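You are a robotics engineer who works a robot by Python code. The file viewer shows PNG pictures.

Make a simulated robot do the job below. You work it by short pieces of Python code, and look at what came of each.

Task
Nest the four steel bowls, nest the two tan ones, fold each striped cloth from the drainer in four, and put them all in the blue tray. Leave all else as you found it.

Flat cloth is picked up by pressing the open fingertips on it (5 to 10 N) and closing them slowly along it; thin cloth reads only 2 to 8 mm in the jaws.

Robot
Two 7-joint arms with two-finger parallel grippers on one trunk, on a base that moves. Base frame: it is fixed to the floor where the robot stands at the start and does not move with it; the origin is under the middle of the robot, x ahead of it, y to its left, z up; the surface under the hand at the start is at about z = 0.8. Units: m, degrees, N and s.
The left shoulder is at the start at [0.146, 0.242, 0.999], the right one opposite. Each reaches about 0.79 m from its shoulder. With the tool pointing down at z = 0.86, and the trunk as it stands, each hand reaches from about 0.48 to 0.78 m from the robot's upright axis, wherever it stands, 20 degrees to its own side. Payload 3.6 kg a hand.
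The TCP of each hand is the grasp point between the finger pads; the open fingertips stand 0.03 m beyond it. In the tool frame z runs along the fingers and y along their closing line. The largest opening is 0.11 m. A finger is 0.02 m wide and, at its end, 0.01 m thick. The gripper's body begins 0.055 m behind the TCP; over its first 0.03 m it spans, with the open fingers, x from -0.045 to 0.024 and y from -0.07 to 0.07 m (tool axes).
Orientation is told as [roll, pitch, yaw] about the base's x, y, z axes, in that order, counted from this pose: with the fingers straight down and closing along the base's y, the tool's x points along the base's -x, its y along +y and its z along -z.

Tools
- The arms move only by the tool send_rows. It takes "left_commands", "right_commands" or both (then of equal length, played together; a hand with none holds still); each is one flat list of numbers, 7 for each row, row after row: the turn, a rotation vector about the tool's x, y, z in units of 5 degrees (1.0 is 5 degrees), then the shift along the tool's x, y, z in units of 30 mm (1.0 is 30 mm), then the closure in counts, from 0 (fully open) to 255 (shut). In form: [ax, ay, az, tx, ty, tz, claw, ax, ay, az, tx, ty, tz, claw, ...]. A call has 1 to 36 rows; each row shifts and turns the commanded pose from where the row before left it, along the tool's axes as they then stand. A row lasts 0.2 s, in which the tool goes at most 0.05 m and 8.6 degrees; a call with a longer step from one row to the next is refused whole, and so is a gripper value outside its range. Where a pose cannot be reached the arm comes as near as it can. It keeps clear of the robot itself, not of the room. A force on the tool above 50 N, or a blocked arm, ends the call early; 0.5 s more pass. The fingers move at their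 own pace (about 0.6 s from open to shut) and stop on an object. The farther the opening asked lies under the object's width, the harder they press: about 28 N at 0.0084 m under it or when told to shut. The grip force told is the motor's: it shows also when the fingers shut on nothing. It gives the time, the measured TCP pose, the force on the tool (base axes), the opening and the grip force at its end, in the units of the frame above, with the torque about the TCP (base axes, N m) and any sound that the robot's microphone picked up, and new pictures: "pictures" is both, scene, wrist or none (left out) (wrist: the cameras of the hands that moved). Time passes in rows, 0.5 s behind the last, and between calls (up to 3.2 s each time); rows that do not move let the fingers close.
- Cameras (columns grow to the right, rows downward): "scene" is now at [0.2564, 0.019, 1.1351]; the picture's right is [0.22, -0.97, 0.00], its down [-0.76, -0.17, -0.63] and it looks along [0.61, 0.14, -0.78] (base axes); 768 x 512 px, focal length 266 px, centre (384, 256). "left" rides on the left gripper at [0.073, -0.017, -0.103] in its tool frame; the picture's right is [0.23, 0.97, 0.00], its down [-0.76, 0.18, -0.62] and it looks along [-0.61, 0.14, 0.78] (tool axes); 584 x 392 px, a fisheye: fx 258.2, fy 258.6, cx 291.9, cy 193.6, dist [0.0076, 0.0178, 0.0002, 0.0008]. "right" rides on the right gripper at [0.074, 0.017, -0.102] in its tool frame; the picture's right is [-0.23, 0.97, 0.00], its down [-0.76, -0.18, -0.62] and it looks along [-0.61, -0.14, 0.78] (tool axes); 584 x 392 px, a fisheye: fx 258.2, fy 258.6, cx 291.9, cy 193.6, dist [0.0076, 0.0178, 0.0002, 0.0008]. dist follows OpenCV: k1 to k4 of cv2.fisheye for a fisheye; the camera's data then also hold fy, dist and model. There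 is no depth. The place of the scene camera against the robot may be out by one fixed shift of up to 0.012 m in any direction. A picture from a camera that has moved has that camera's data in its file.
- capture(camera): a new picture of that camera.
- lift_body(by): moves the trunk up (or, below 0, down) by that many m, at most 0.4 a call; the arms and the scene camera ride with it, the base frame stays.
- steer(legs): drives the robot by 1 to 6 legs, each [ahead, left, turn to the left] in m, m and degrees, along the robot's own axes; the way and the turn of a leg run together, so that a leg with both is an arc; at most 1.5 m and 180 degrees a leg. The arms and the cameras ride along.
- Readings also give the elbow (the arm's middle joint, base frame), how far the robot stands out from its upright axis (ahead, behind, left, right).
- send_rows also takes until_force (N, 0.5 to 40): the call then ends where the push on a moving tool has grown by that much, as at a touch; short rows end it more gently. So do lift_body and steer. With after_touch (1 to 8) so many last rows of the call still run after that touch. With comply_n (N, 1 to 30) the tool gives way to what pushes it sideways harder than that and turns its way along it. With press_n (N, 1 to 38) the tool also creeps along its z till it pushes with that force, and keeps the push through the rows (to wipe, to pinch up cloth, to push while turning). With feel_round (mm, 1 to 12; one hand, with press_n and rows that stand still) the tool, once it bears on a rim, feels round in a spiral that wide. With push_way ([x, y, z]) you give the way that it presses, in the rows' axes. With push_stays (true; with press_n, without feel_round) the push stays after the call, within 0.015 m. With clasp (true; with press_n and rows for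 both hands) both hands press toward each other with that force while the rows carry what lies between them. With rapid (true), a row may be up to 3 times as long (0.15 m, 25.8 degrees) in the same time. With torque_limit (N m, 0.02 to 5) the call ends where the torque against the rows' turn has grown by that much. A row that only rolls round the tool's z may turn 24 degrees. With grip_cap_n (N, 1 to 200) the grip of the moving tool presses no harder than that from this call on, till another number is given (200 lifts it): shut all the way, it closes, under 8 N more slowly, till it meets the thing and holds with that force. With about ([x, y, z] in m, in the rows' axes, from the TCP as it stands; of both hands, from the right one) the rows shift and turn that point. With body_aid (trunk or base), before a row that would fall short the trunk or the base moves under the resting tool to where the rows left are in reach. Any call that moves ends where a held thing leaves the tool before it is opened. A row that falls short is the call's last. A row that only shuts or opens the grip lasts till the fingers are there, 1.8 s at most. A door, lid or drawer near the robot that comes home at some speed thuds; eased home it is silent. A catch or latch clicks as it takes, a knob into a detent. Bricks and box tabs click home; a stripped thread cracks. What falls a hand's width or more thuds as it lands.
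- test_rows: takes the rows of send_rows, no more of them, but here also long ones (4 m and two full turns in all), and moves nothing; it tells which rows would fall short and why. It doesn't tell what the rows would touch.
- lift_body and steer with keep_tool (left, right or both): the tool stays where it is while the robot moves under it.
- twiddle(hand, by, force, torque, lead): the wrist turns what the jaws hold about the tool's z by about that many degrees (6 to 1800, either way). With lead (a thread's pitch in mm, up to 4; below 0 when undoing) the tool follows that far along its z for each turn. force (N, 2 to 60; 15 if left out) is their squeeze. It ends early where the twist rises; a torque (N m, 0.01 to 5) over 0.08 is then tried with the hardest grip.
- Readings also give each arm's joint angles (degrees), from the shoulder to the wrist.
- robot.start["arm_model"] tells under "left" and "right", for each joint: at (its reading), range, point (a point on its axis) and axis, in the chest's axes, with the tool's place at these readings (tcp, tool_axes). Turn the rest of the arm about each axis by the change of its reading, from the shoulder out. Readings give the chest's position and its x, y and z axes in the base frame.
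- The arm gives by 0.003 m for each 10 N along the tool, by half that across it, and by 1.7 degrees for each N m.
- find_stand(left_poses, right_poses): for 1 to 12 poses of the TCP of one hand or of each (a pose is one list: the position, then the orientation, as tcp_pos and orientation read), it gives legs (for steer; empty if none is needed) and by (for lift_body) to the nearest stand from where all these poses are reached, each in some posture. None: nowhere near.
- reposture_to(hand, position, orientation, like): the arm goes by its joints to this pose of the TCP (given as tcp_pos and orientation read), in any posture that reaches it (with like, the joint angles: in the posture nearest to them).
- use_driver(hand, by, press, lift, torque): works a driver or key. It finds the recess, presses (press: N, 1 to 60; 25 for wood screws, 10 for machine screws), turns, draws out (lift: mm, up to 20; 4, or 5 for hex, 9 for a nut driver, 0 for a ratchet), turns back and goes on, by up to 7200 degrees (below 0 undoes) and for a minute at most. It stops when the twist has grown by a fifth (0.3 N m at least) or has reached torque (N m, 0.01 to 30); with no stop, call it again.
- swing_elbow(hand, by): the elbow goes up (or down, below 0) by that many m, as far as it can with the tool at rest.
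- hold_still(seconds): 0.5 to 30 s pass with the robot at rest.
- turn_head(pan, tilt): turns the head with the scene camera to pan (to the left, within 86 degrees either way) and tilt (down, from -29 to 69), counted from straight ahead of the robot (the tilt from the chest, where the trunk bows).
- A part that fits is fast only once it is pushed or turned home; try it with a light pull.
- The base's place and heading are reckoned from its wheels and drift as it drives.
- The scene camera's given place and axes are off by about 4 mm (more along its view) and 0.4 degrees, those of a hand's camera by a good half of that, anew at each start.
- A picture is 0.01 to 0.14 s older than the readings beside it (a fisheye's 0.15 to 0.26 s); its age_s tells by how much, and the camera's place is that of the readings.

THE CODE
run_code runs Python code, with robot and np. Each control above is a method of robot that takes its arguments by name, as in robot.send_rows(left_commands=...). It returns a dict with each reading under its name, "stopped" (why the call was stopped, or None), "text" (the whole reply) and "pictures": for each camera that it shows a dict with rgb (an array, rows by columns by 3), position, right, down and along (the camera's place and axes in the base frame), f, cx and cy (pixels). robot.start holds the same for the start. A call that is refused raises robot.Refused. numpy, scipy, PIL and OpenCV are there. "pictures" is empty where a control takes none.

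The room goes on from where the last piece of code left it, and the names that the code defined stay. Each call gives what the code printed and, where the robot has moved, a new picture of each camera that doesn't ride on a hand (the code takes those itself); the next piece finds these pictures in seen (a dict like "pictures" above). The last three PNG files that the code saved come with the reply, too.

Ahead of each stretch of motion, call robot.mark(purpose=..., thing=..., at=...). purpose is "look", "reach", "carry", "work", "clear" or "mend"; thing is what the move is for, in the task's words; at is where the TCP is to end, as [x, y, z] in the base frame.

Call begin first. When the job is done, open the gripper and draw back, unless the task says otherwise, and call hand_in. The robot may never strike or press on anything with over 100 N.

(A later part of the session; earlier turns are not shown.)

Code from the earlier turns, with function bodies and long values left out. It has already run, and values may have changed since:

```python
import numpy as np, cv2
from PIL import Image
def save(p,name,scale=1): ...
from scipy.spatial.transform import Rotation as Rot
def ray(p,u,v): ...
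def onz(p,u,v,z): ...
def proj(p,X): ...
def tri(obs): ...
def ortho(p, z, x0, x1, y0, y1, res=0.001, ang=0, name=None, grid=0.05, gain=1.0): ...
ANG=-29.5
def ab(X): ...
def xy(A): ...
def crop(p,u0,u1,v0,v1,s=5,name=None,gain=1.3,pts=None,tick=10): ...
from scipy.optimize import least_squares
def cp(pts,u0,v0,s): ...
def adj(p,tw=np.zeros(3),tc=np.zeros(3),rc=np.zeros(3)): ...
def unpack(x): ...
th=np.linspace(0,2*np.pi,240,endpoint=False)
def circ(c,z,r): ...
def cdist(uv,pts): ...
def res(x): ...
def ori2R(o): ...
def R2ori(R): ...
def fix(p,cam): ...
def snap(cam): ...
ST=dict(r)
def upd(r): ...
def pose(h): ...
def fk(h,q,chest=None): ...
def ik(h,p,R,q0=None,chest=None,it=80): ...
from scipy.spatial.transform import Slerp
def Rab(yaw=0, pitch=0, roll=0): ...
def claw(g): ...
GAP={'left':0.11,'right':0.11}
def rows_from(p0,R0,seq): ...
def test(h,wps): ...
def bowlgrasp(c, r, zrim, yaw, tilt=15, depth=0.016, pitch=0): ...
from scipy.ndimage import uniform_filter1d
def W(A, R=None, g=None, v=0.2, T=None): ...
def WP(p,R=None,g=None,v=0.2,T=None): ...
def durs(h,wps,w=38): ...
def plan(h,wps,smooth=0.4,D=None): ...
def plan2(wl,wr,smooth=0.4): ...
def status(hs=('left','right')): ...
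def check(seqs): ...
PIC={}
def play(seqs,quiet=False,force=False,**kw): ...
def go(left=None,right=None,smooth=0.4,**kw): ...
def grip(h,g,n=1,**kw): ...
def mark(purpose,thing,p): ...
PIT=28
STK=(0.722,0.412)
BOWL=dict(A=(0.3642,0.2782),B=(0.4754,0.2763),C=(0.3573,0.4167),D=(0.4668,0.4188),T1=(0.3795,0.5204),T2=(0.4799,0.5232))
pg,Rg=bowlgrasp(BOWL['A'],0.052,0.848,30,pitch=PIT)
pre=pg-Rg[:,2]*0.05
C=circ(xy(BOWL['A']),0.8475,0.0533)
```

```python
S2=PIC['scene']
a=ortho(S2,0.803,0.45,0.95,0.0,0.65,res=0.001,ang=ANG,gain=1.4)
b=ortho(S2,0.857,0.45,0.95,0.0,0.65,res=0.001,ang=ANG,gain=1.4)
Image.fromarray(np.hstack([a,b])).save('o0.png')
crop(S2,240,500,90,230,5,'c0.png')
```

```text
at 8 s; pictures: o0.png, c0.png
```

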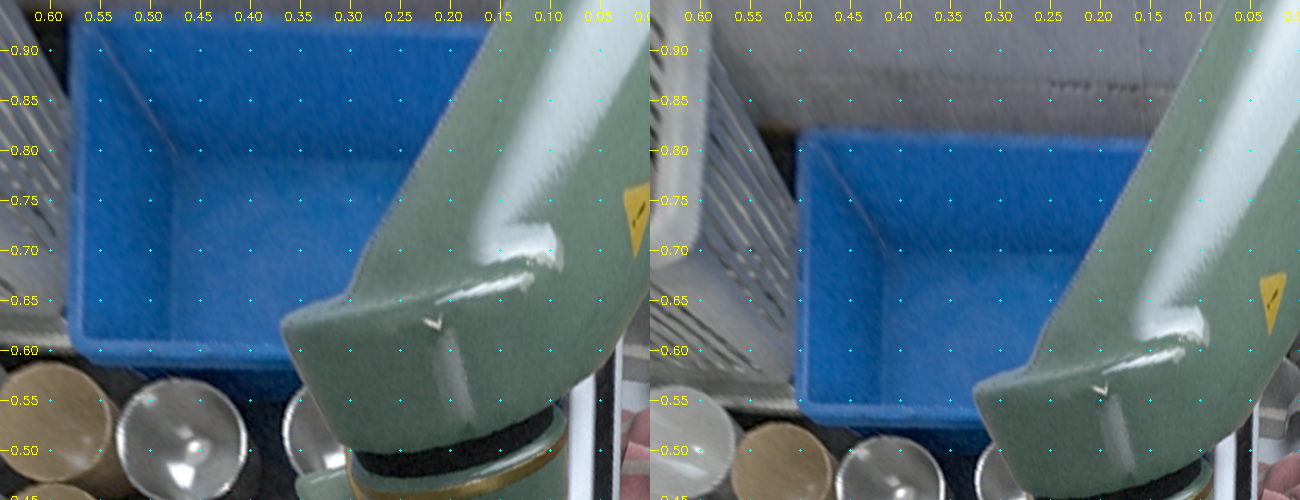

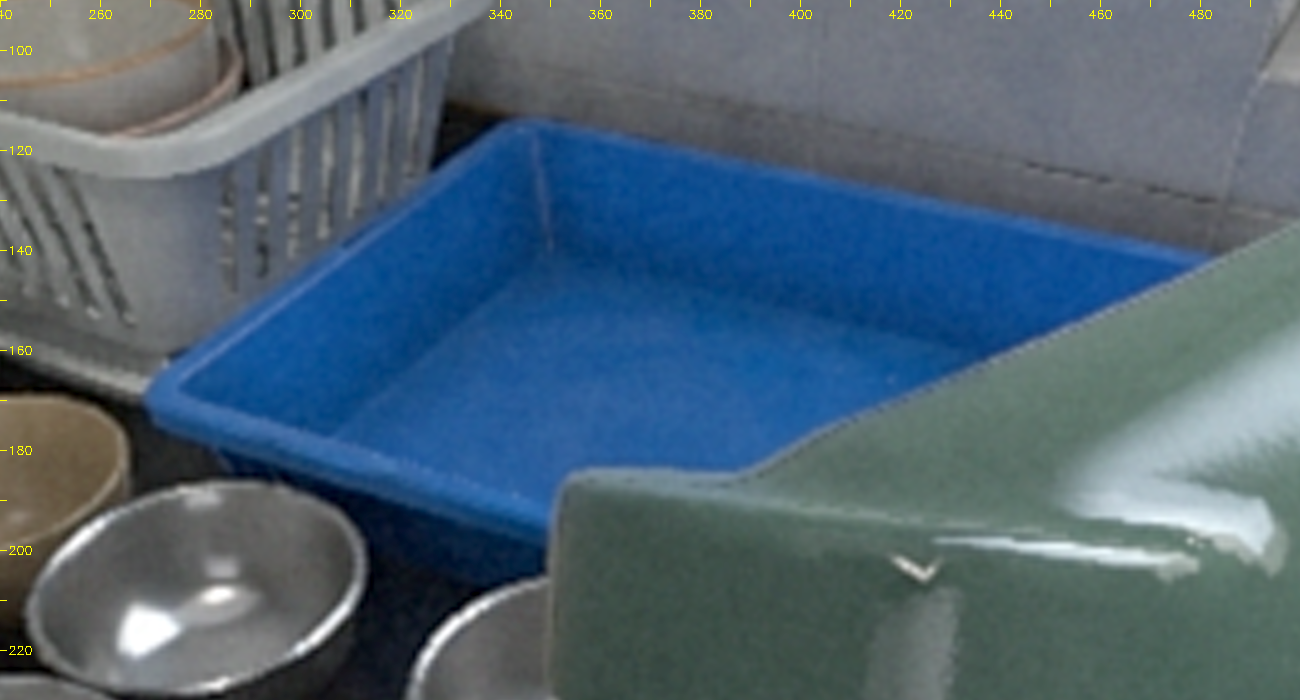

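```python
STK=(0.724,0.414)
p2,R2=bowlgrasp(STK,0.052,0.848+0.003,5,pitch=PIT)
mark('carry','steel bowl',p2)
up=np.array([0,0,1.])
back=xy([-0.02,-0.02,0])
go(right=[WP(pg+0.085*up,Rg,v=0.15),WP(p2+0.085*up+back,R2,v=0.25),WP(p2+0.015*up,R2,v=0.12)],pictures='wrist')
C=circ(xy(STK),0.8475+0.018,0.0533)
crop(PIC['right'],100,500,0,300,3,'r.png',pts=proj(PIC['right'],C[::6]))
go(right=[WP(p2-0.006*up,R2,v=0.025)],smooth=0,until_force=3,pictures='wrist')
C=circ(xy(STK),0.8475+0.003,0.0533)
crop(PIC['right'],100,500,0,300,3,'r2.png',pts=proj(PIC['right'],C[::6]))
```

```text
right ab [0.7237 0.3571 0.8767] ori [17.0, -26.7, -32.6] F [0.3, 0.4, -0.8] gap 0.0019 grip 26.8 q [117.4, -4.0, -97.1, 31.6, -120.6, 77.8, -134.4]
  rows 15 err [ 0.0006 -0.0018 -0.0012] 0.4 chest [0.1292, 0.0001, 1.0026]
STOPPED stopped in row 4 (right hand): the force on the tool changed by as much as was asked; the commanded pose now lies on the row's line, as far along as the tool got
right ab [0.7222 0.3592 0.8612] ori [17.0, -27.3, -32.2] F [0.2, 0.2, 0.8] gap 0.0019 grip 26.8 q [116.0, -3.5, -97.7, 33.3, -121.4, 75.8, -132.3]
  rows 4 err [0.0004 0.0007 0.0043] 0.4 chest [0.1291, 0.0001, 1.0025]
at 13 s; pictures: scene, r.png, r2.png
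```

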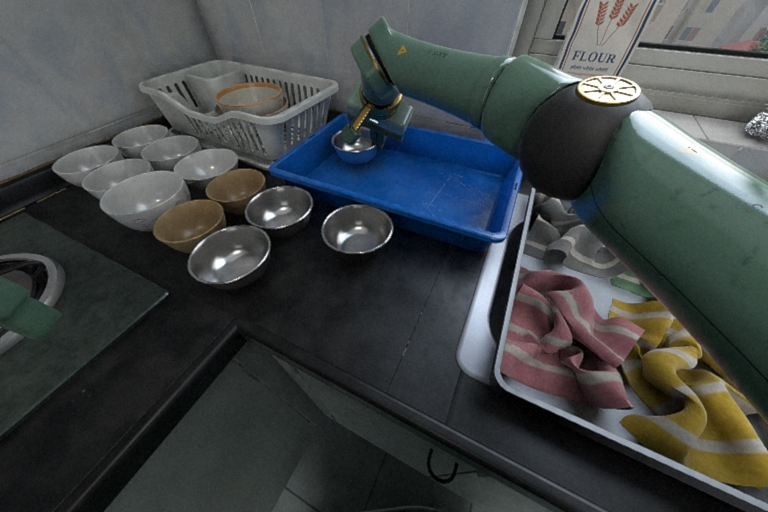

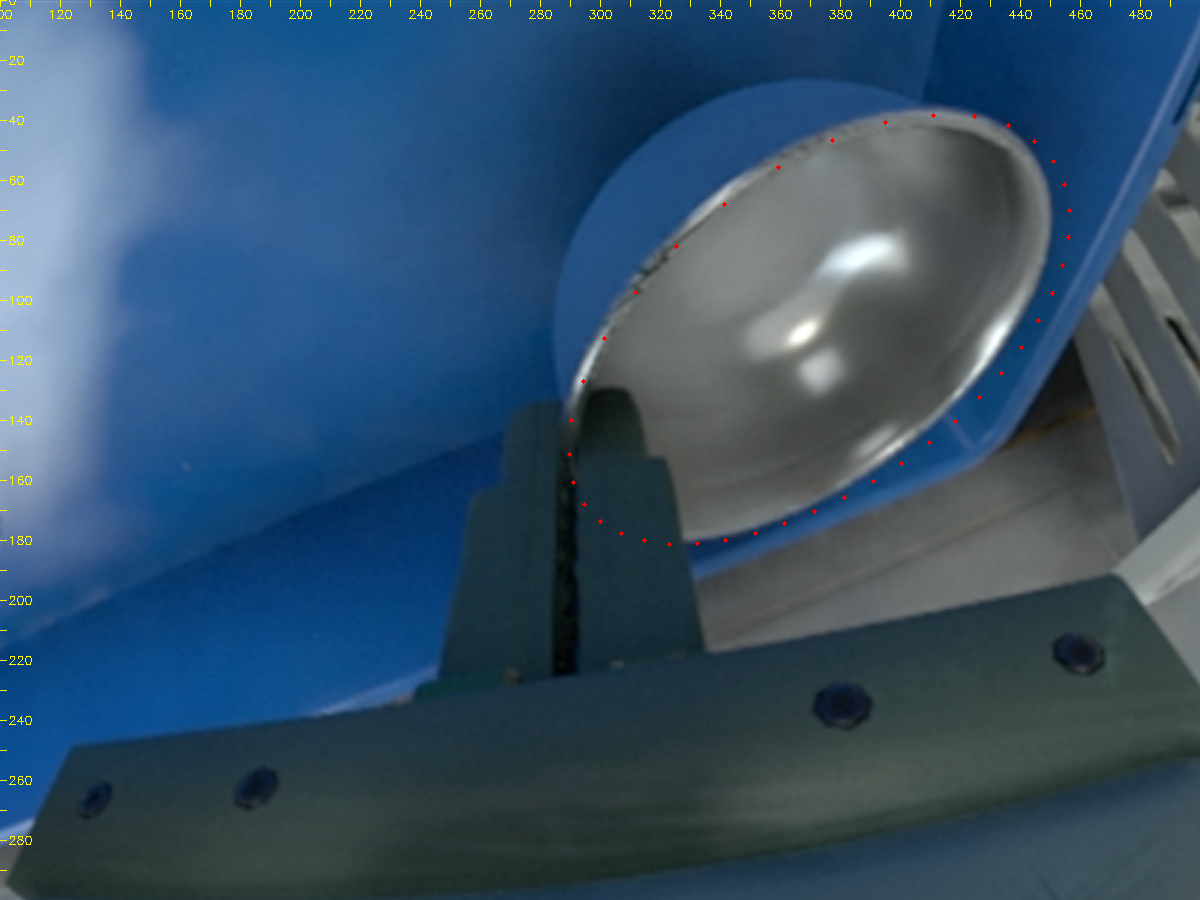

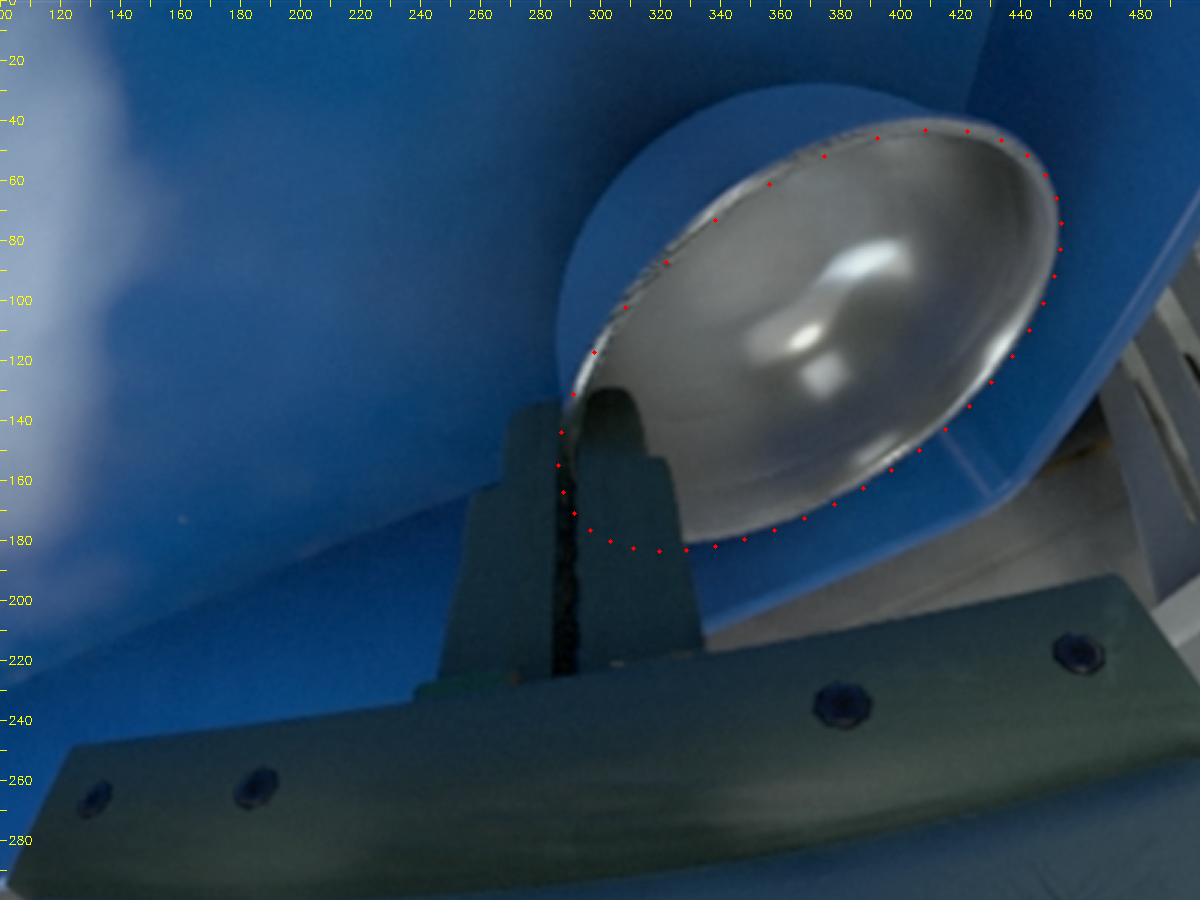

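```python
def release_and_reach(h,thing,pg,Rg,g=0.036,via=None):
    p,R=pose(h)
    mark('clear',thing,p-R[:,2]*0.045)
    upd(robot.send_rows(**{h+'_commands':[0,0,0,0,0,0,claw(0.022)]}));GAP[h]=0.022
    PIC['rel']=snap(h)
    pre=pg-Rg[:,2]*0.045
    mark('reach',thing,pre)
    w=[WP(p-R[:,2]*0.05,R,v=0.12)]+(via or [])+[WP(pre+0.02*up,Rg,g,v=0.25),WP(pre,Rg,g,v=0.12)]
    go(**{h:w},pictures='both')
pg,Rg=bowlgrasp(BOWL['B'],0.052,0.848,5,pitch=PIT)
release_and_reach('right','steel bowl',pg,Rg)
C=circ(xy(STK),0.8475+0.003,0.0533)
crop(PIC['rel'],100,500,0,300,2,'r2.png',pts=proj(PIC['rel'],C[::6]))
C=np.vstack([circ(xy(BOWL[k]),0.8475,0.0533) for k in 'BCD']+[C])
crop(PIC['right'],100,500,0,300,3,'r.png',pts=proj(PIC['right'],C[::6]))
```

```text
right ab [0.4527 0.2098 0.8977] ori [17.1, -27.3, -32.5] F [-0.5, 0.1, 0.0] gap 0.0367 grip 0.0 q [134.4, 20.9, -98.5, 125.9, -135.1, 102.1, -77.1]
  rows 11 err [-0.0002  0.0014 -0.0006] 0.4 chest [0.1288, 0.0, 1.0029]
at 17 s; pictures: scene, r2.png, r.png
```

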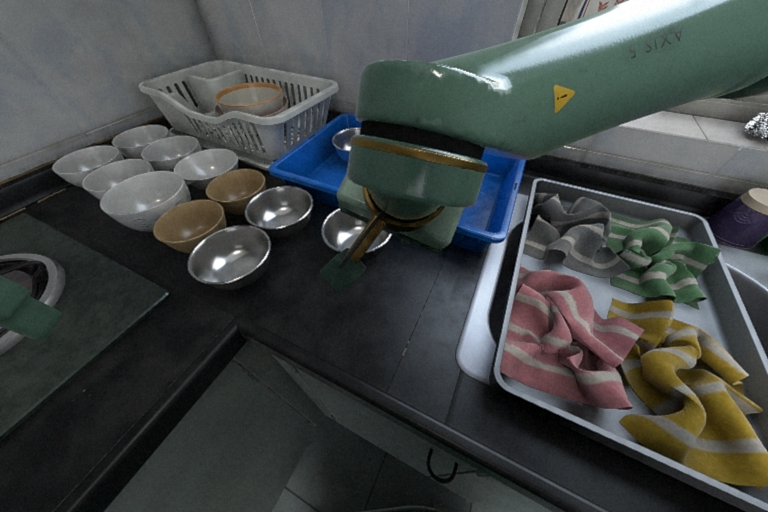

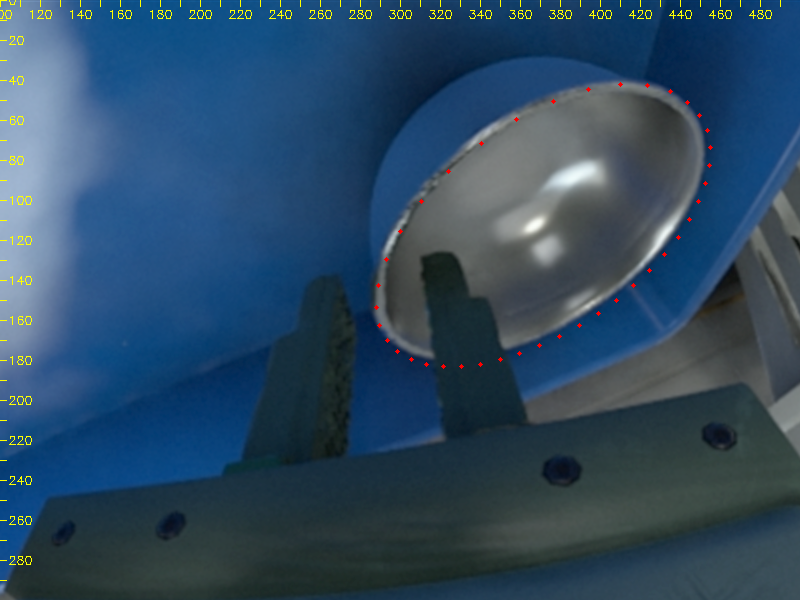

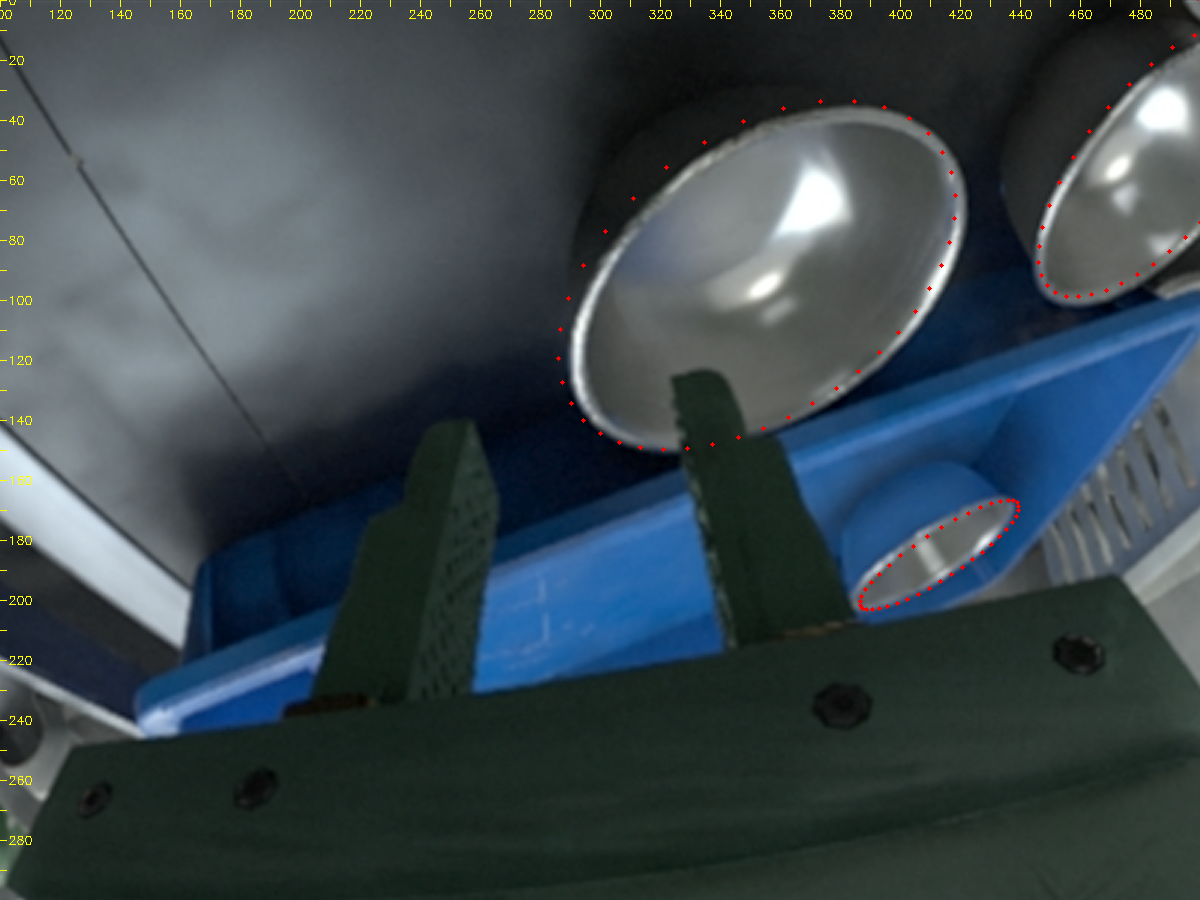

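```python
def pick_and_nest(h,thing,pg,Rg,p2,R2,hz,away=(0,0),lift=0.09,backv=(-0.02,-0.02),nm='r'):
    mark('reach',thing,pg)
    go(**{h:[WP(pg,Rg,0.028,v=0.1)]},quiet=True)
    r=grip(h,0,grip_cap_n=25,pictures='wrist')
    if ST[h+'_finger_gap']<0.0008: raise RuntimeError('empty')
    aw=xy([away[0],away[1],0]);bk=xy([backv[0],backv[1],0])
    mark('carry',thing,p2+hz*up)
    w=([WP(pg+aw+0.008*up,Rg,v=0.08)] if any(away) else [])+[WP(pg+aw+lift*up,Rg,v=0.15),WP(p2+lift*up+bk,R2,v=0.25),WP(p2+(hz+0.035)*up,R2,v=0.12),WP(p2+(hz+0.012)*up,R2,v=0.08)]
    go(**{h:w},pictures='wrist')
    crop(PIC[h],100,500,0,300,2,nm+'.png')
    go(**{h:[WP(p2+(hz-0.014)*up,R2,v=0.025)]},smooth=0,until_force=3,pictures='wrist')
    print('height over floor seat',pose(h)[0][2]-p2[2])
    crop(PIC[h],100,500,0,300,2,nm+'2.png')
pg,Rg=bowlgrasp((0.4772,0.278),0.052,0.848,5,pitch=PIT)
p2,R2=bowlgrasp((0.7225,0.4135),0.052,0.848+0.002,5,pitch=PIT)
pick_and_nest('right','steel bowl',pg,Rg,p2,R2,0.02,away=(-0.014,0))
```

```text
right ab [0.4757 0.2224 0.8604] ori [16.9, -26.6, -32.3] F [-0.1, 0.5, 1.2] gap 0.0019 grip 28.2 q [129.5, 20.9, -102.6, 122.1, -139.0, 97.5, -77.3]
right ab [0.7208 0.3573 0.8942] ori [16.7, -27.0, -32.3] F [-0.3, 0.0, -0.6] gap 0.0017 grip 27.9 q [119.4, -4.2, -98.4, 31.7, -119.1, 79.1, -135.2]
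  rows 15 err [-0.0003 -0.0006  0.0003] 0.2 chest [0.1288, 0.0, 1.0034]
STOPPED stopped in row 6 (right hand): the force on the tool changed by as much as was asked; the commanded pose now lies on the row's line, as far along as the tool got
right ab [0.7204 0.3582 0.8726] ori [16.9, -27.3, -32.5] F [-0.1, 0.0, 0.8] gap 0.0017 grip 27.9 q [117.5, -3.4, -99.0, 34.0, -120.1, 76.7, -132.0]
  rows 6 err [-0.0002  0.0004  0.0047] 0.4 chest [0.1286, 0.0, 1.0034]
height over floor seat 0.01065993363516926
at 24 s; pictures: scene, r.png, r2.png
```

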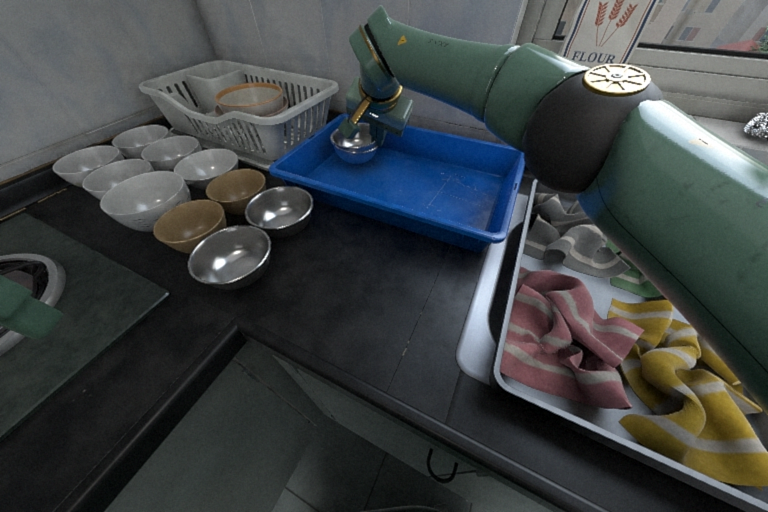

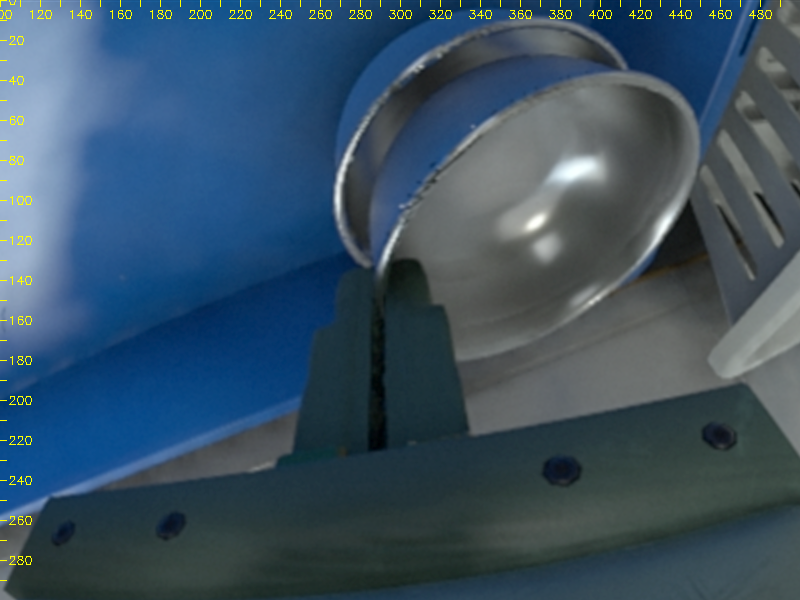

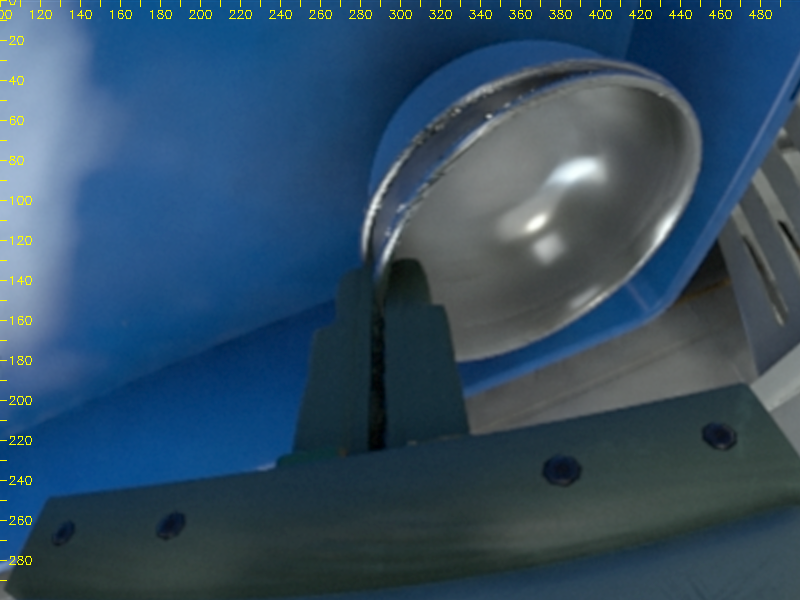

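```python
pg,Rg=bowlgrasp((0.3585,0.418),0.052,0.848,25,pitch=PIT)
release_and_reach('right','steel bowl',pg,Rg)
C=circ(xy((0.7225,0.4135)),0.8475+0.003,0.0533)
crop(PIC['rel'],100,500,0,300,2,'r2.png',pts=proj(PIC['rel'],C[::6]))
C=np.vstack([circ(xy(k),0.8475,0.0533) for k in [(0.3585,0.418),BOWL['D']]]+[C])
crop(PIC['right'],100,500,0,300,3,'r.png',pts=proj(PIC['right'],C[::6]))
```

```text
right ab [0.3609 0.3467 0.899 ] ori [16.8, -26.8, -12.5] F [0.2, 0.1, -0.4] gap 0.034 grip 0.1 q [132.6, -3.3, -95.3, 104.0, -129.5, 91.8, -87.6]
  rows 12 err [-0.0003 -0.0002  0.0007] 0.3 chest [0.129, 0.0, 1.0024]
at 28 s; pictures: scene, r2.png, r.png
```

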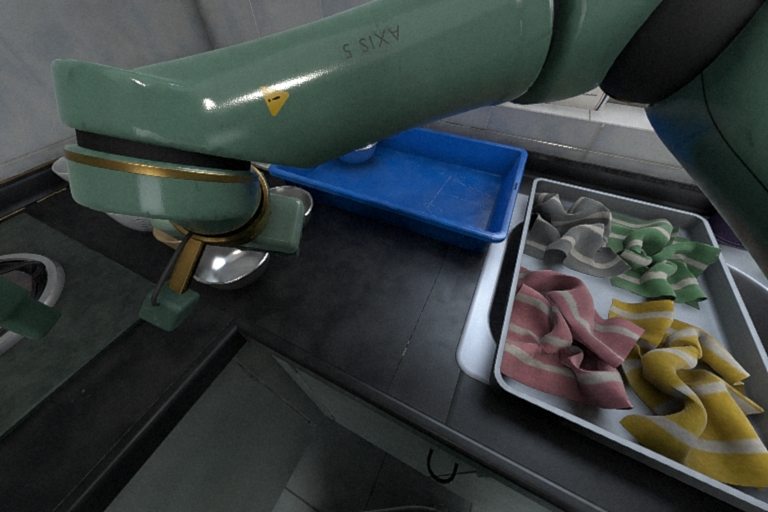

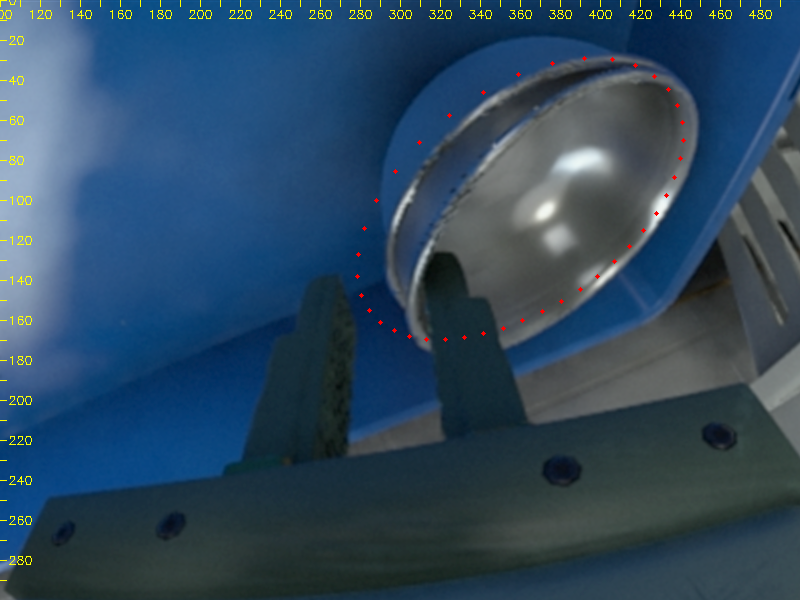

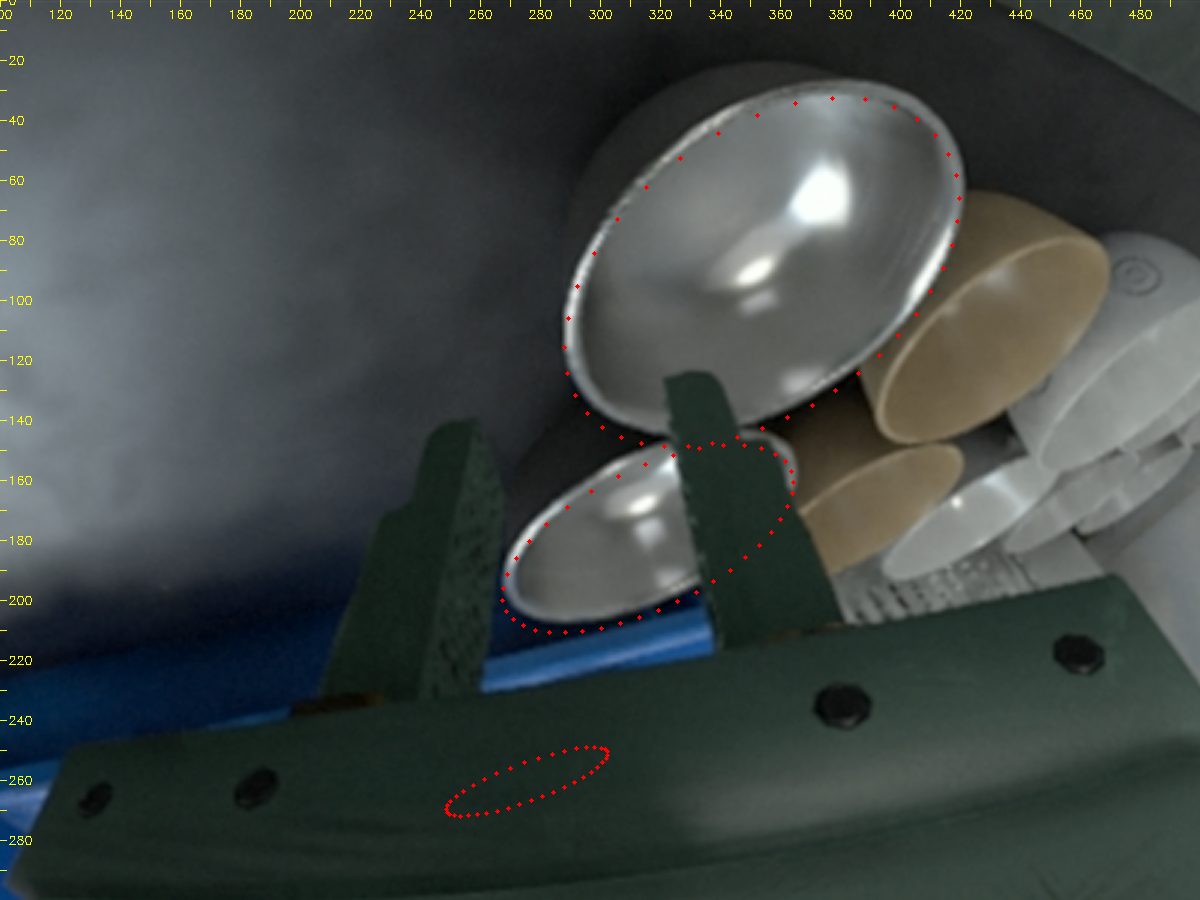

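```python
pg,Rg=bowlgrasp((0.3565,0.418),0.052,0.848,25,pitch=PIT)
mark('reach','steel bowl',pg)
go(right=[WP(pg,Rg,0.028,v=0.1)],quiet=True)
r=grip('right',0,grip_cap_n=25,pictures='wrist')
assert ST['right_finger_gap']>0.0008
mark('carry','steel bowl',p2+0.02*up)
go(right=[WP(pg+0.095*up+xy([0,-0.008,0]),Rg,v=0.15),WP(p2+0.095*up+back,R2,v=0.25),WP(p2+0.07*up,R2,v=0.12)],pictures='both')
C=np.vstack([circ(xy((0.7225,0.4135)),0.8495,0.0533),circ(xy((0.7225,0.4135)),0.8595,0.0533)])
crop(PIC['right'],100,500,0,300,3,'r.png',pts=proj(PIC['right'],C[::6]))
crop(PIC['scene'],300,420,100,190,10,'c0.png',pts=proj(PIC['scene'],C[::10]))
```

```text
right ab [0.3743 0.3648 0.8604] ori [17.1, -26.9, -12.2] F [-0.4, -0.6, 1.1] gap 0.0021 grip 27.6 q [127.0, -4.9, -98.8, 100.1, -133.9, 88.3, -87.6]
right ab [0.7212 0.358  0.9321] ori [16.7, -27.0, -32.3] F [0.0, 0.1, -0.4] gap 0.0021 grip 27.9 q [122.7, -7.6, -99.0, 24.2, -115.6, 82.2, -141.5]
  rows 14 err [ 0.0004 -0.0001  0.0002] 0.2 chest [0.1287, 0.0003, 1.0039]
at 34 s; pictures: scene, r.png, c0.png
```

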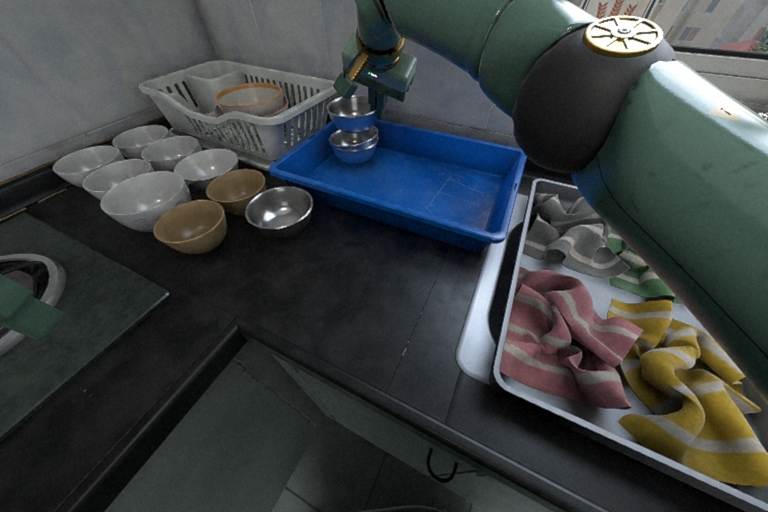

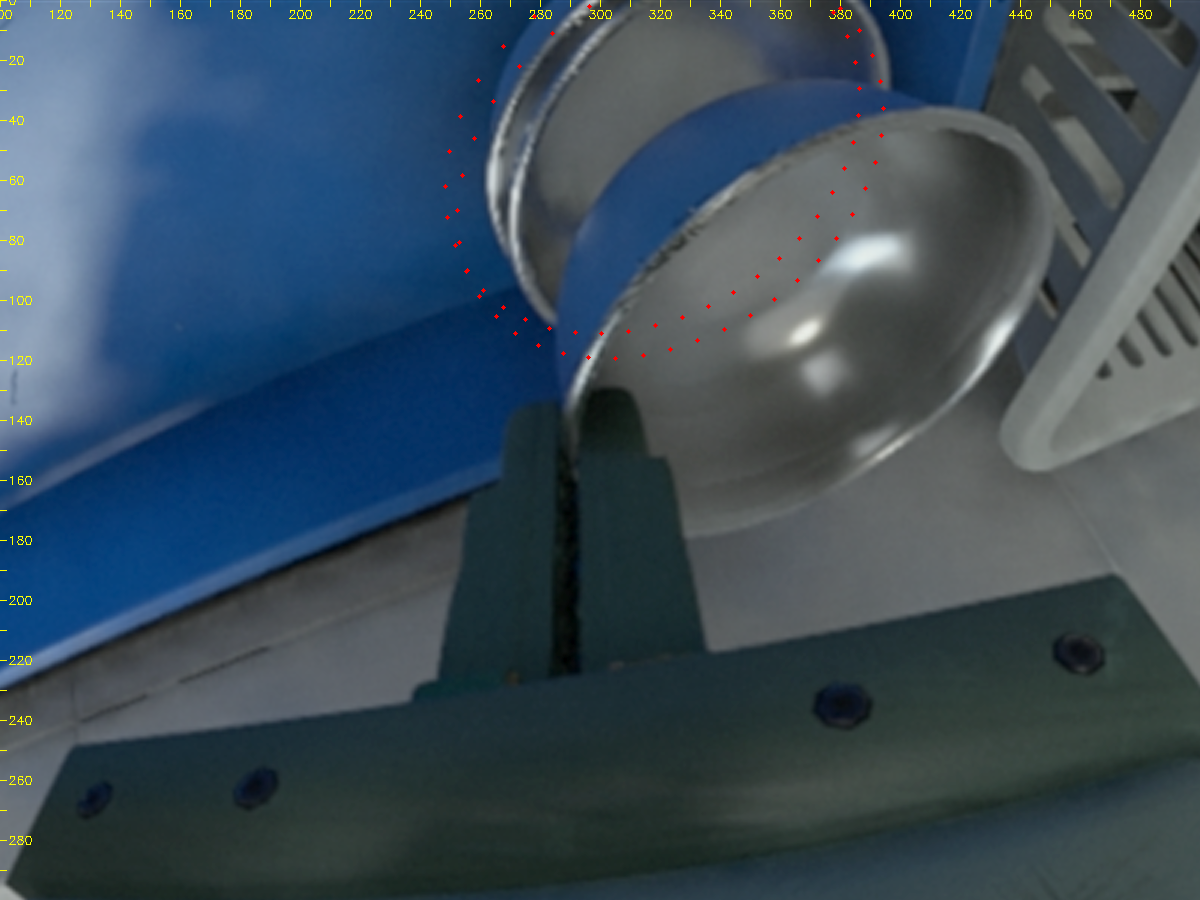

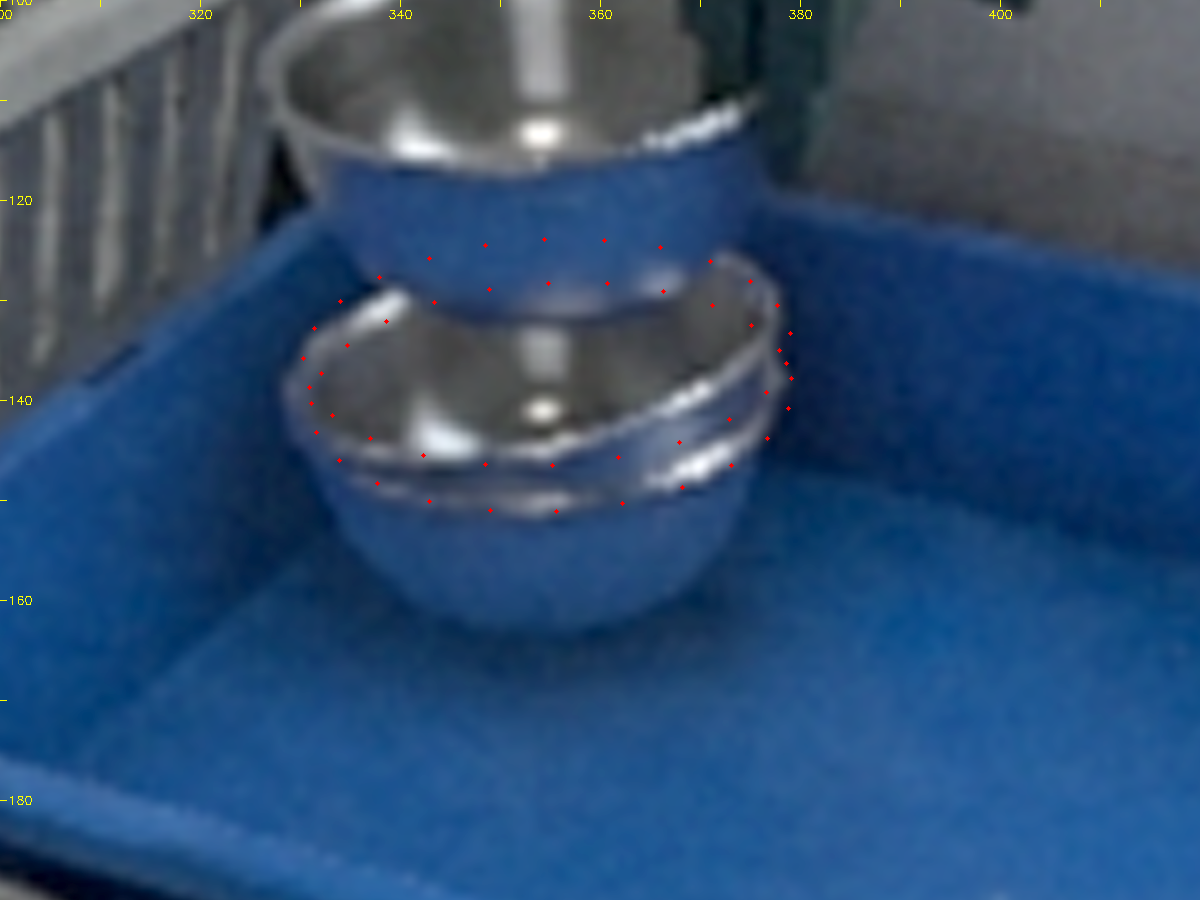

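```python
def circ3(c,n2,r):
    n=np.array([n2[0],n2[1],1.]);n/=np.linalg.norm(n);u=np.cross([0,1,0],n);u/=np.linalg.norm(u);v=np.cross(n,u)
    return np.array(c)+r*(np.cos(th)[:,None]*u+np.sin(th)[:,None]*v)
def fitrim(obs,c0,r,zprior=None,level=False):
    def f(x):
        C=circ3(x[:3],x[3:5],r);o=[]
        for p,pts,w in obs:o+=list(w*cdist(proj(p,C),pts))
        o+=list(x[3:5]/(0.001 if level else 0.3))
        if zprior:o.append((x[2]-zprior)/0.001)
        return o
    s=least_squares(f,np.r_[c0,0,0]);x=s.x
    print('centre ab',ab(x[:3]),'tilt (a,b) deg',np.degrees(ab(x[3:5])),'rms',round(np.sqrt(np.mean(s.fun**2)),2));return x
Rr,Ss=PIC['right'],PIC['scene']
lo=fitrim([(Rr,cp([(492,185),(505,125),(540,60),(590,5),(500,235)],100,0,3),1),(Ss,cp([(380,485),(460,503),(550,502),(690,470),(765,420)],300,100,10),0.7)],xy([0.7225,0.42,0.85]),0.0533,level=True)
hi=fitrim([(Rr,cp([(515,220),(525,155),(565,75),(625,10),(530,285),(550,318),(868,10),(883,70)],100,0,3),1),(Ss,cp([(293,390),(330,440),(440,458),(560,445),(690,395),(765,335),(775,300),(740,263),(380,310),(320,350)],300,100,10),0.7)],xy([0.7225,0.42,0.86]),0.0533)
he=fitrim([(Rr,cp([(572,420),(610,320),(690,225),(780,160),(870,120),(950,114),(1020,145),(1047,220),(1020,310),(950,400),(860,475),(760,522),(700,535)],100,0,3),1),(Ss,cp([(270,75),(300,130),(400,160),(520,168),(650,145),(735,115),(330,15)],300,100,10),0.7)],xy([0.7225,0.413,0.92]),0.0533)
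```

```text
centre ab [0.7262 0.4245 0.8461] tilt (a,b) deg [ 0.0005 -0.0002] rms 0.52
centre ab [0.7238 0.4239 0.8554] tilt (a,b) deg [-0.014   9.0252] rms 0.79
centre ab [0.7243 0.4158 0.9164] tilt (a,b) deg [-0.6201  1.9021] rms 0.38
at 34 s; pictures: none, as the robot has not moved
```

```python
p2,R2=bowlgrasp((0.7232,0.4215),0.052,0.848+0.002,5,tilt=17,pitch=PIT)
mark('carry','steel bowl',p2+0.02*up)
go(right=[WP(p2+0.05*up,R2,v=0.08),WP(p2+0.034*up,R2,v=0.08)],quiet=True)
go(right=[WP(p2+0.017*up,R2,v=0.025)],smooth=0,until_force=3,pictures='both')
crop(PIC['right'],100,500,0,300,3,'r.png')
crop(PIC['scene'],300,420,100,190,10,'c0.png')
```

```text
STOPPED stopped in row 4 (right hand): the force on the tool changed by as much as was asked; the commanded pose now lies on the row's line, as far along as the tool got
right ab [0.7216 0.3661 0.8822] ori [19.5, -26.6, -33.5] F [0.2, 0.3, -0.6] gap 0.0021 grip 27.8 q [117.8, -5.0, -98.8, 30.2, -116.8, 74.8, -133.3]
  rows 4 err [0.0003 0.0004 0.0034] 0.4 chest [0.1286, 0.0003, 1.0039]
at 36 s; pictures: scene, r.png, c0.png
```

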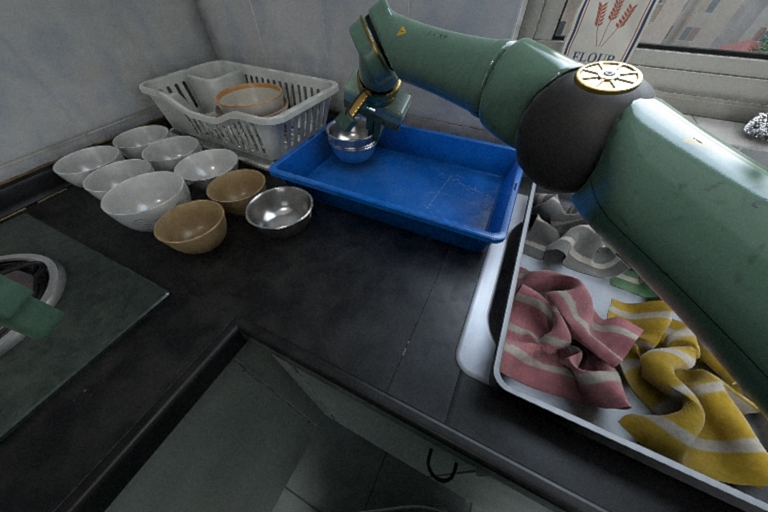

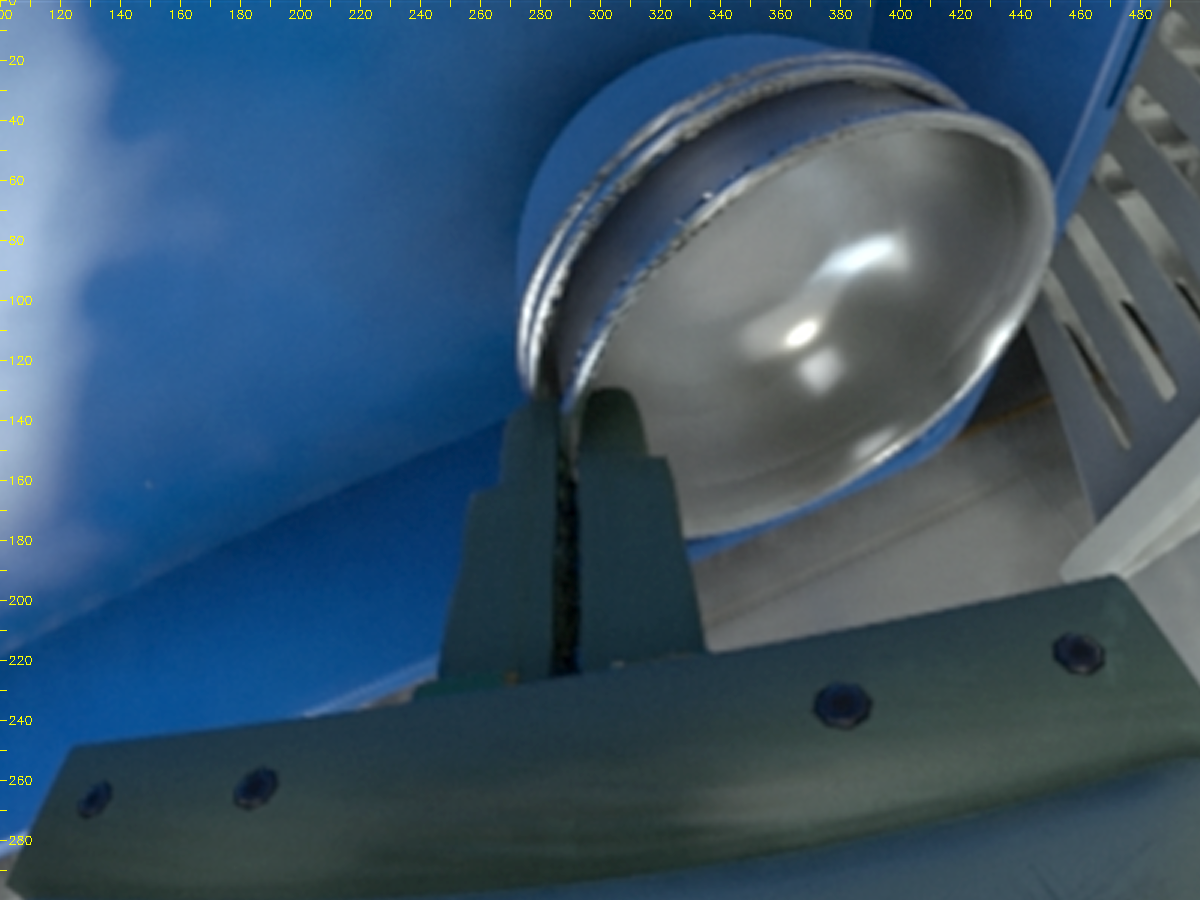

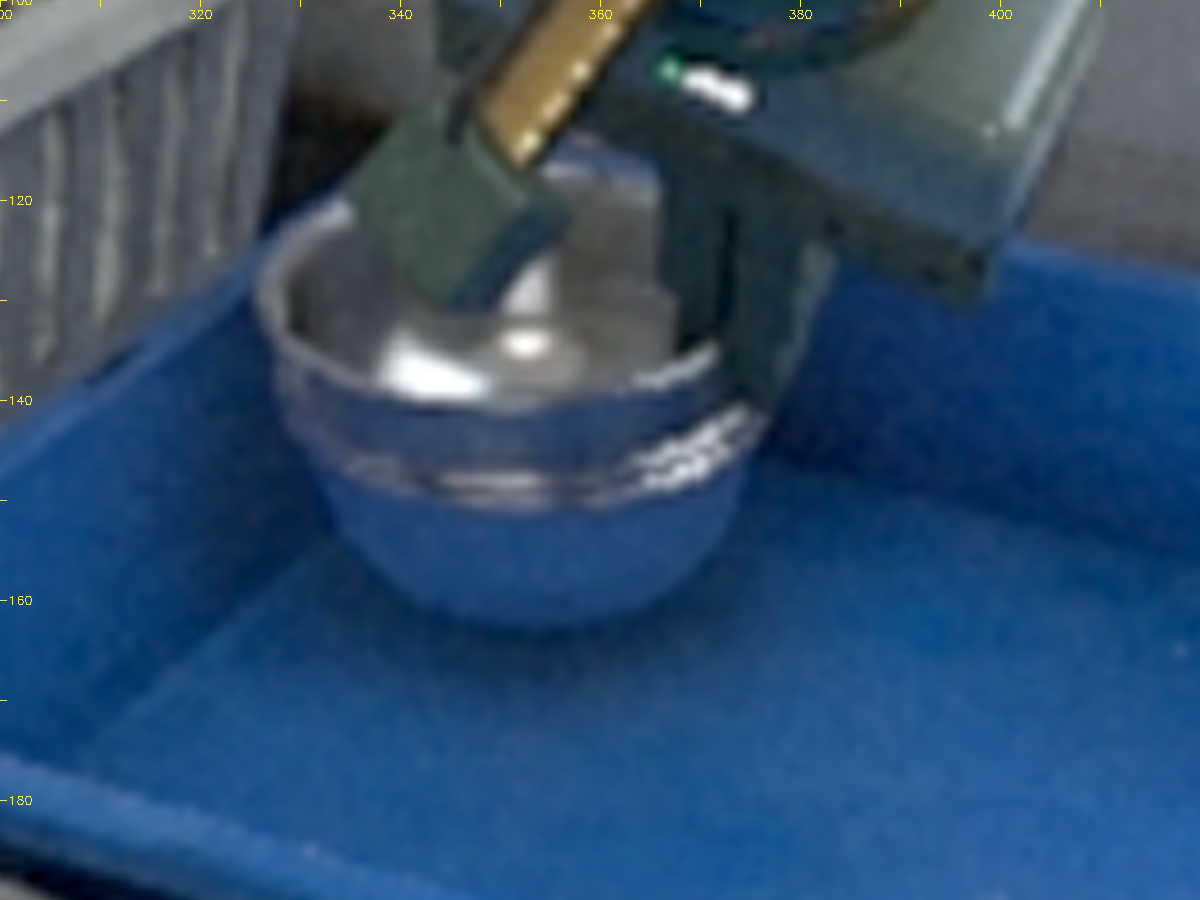

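```python
def release_and_reach(h,thing,pg,Rg,g=0.036,via=None,thing2=None):
    p,R=pose(h)
    mark('clear',thing,p-R[:,2]*0.045)
    play({h:[(p+0.0015*up,R,0.016),(p+0.003*up,R,0.016)]},quiet=True,force=True)
    PIC['rel']=snap(h);PIC['rels']=snap('scene')
    pre=pg-Rg[:,2]*0.045
    mark('reach',thing2 or thing,pre)
    w=[WP(p-R[:,2]*0.045,R,v=0.12)]+(via or [])+[WP(pre+0.02*up,Rg,g,v=0.25),WP(pre,Rg,g,v=0.12)]
    go(**{h:w},pictures='both')
pg,Rg=bowlgrasp((0.4665,0.42),0.052,0.848,5,pitch=PIT,depth=0.014)
release_and_reach('right','steel bowl',pg,Rg)
crop(PIC['rel'],100,500,0,300,2,'r2.png')
C=circ(xy((0.4665,0.42)),0.8475,0.0533)
crop(PIC['right'],100,500,0,300,3,'r.png',pts=proj(PIC['right'],C[::6]))
```

```text
right ab [0.444  0.351  0.8995] ori [16.8, -27.1, -32.2] F [0.1, 0.2, -0.1] gap 0.0351 grip 0.1 q [133.7, -2.4, -100.8, 92.9, -128.2, 95.1, -83.4]
  rows 10 err [-0.0001 -0.0009 -0.0005] 0.2 chest [0.1292, 0.0, 1.0024]
at 40 s; pictures: scene, r2.png, r.png
```

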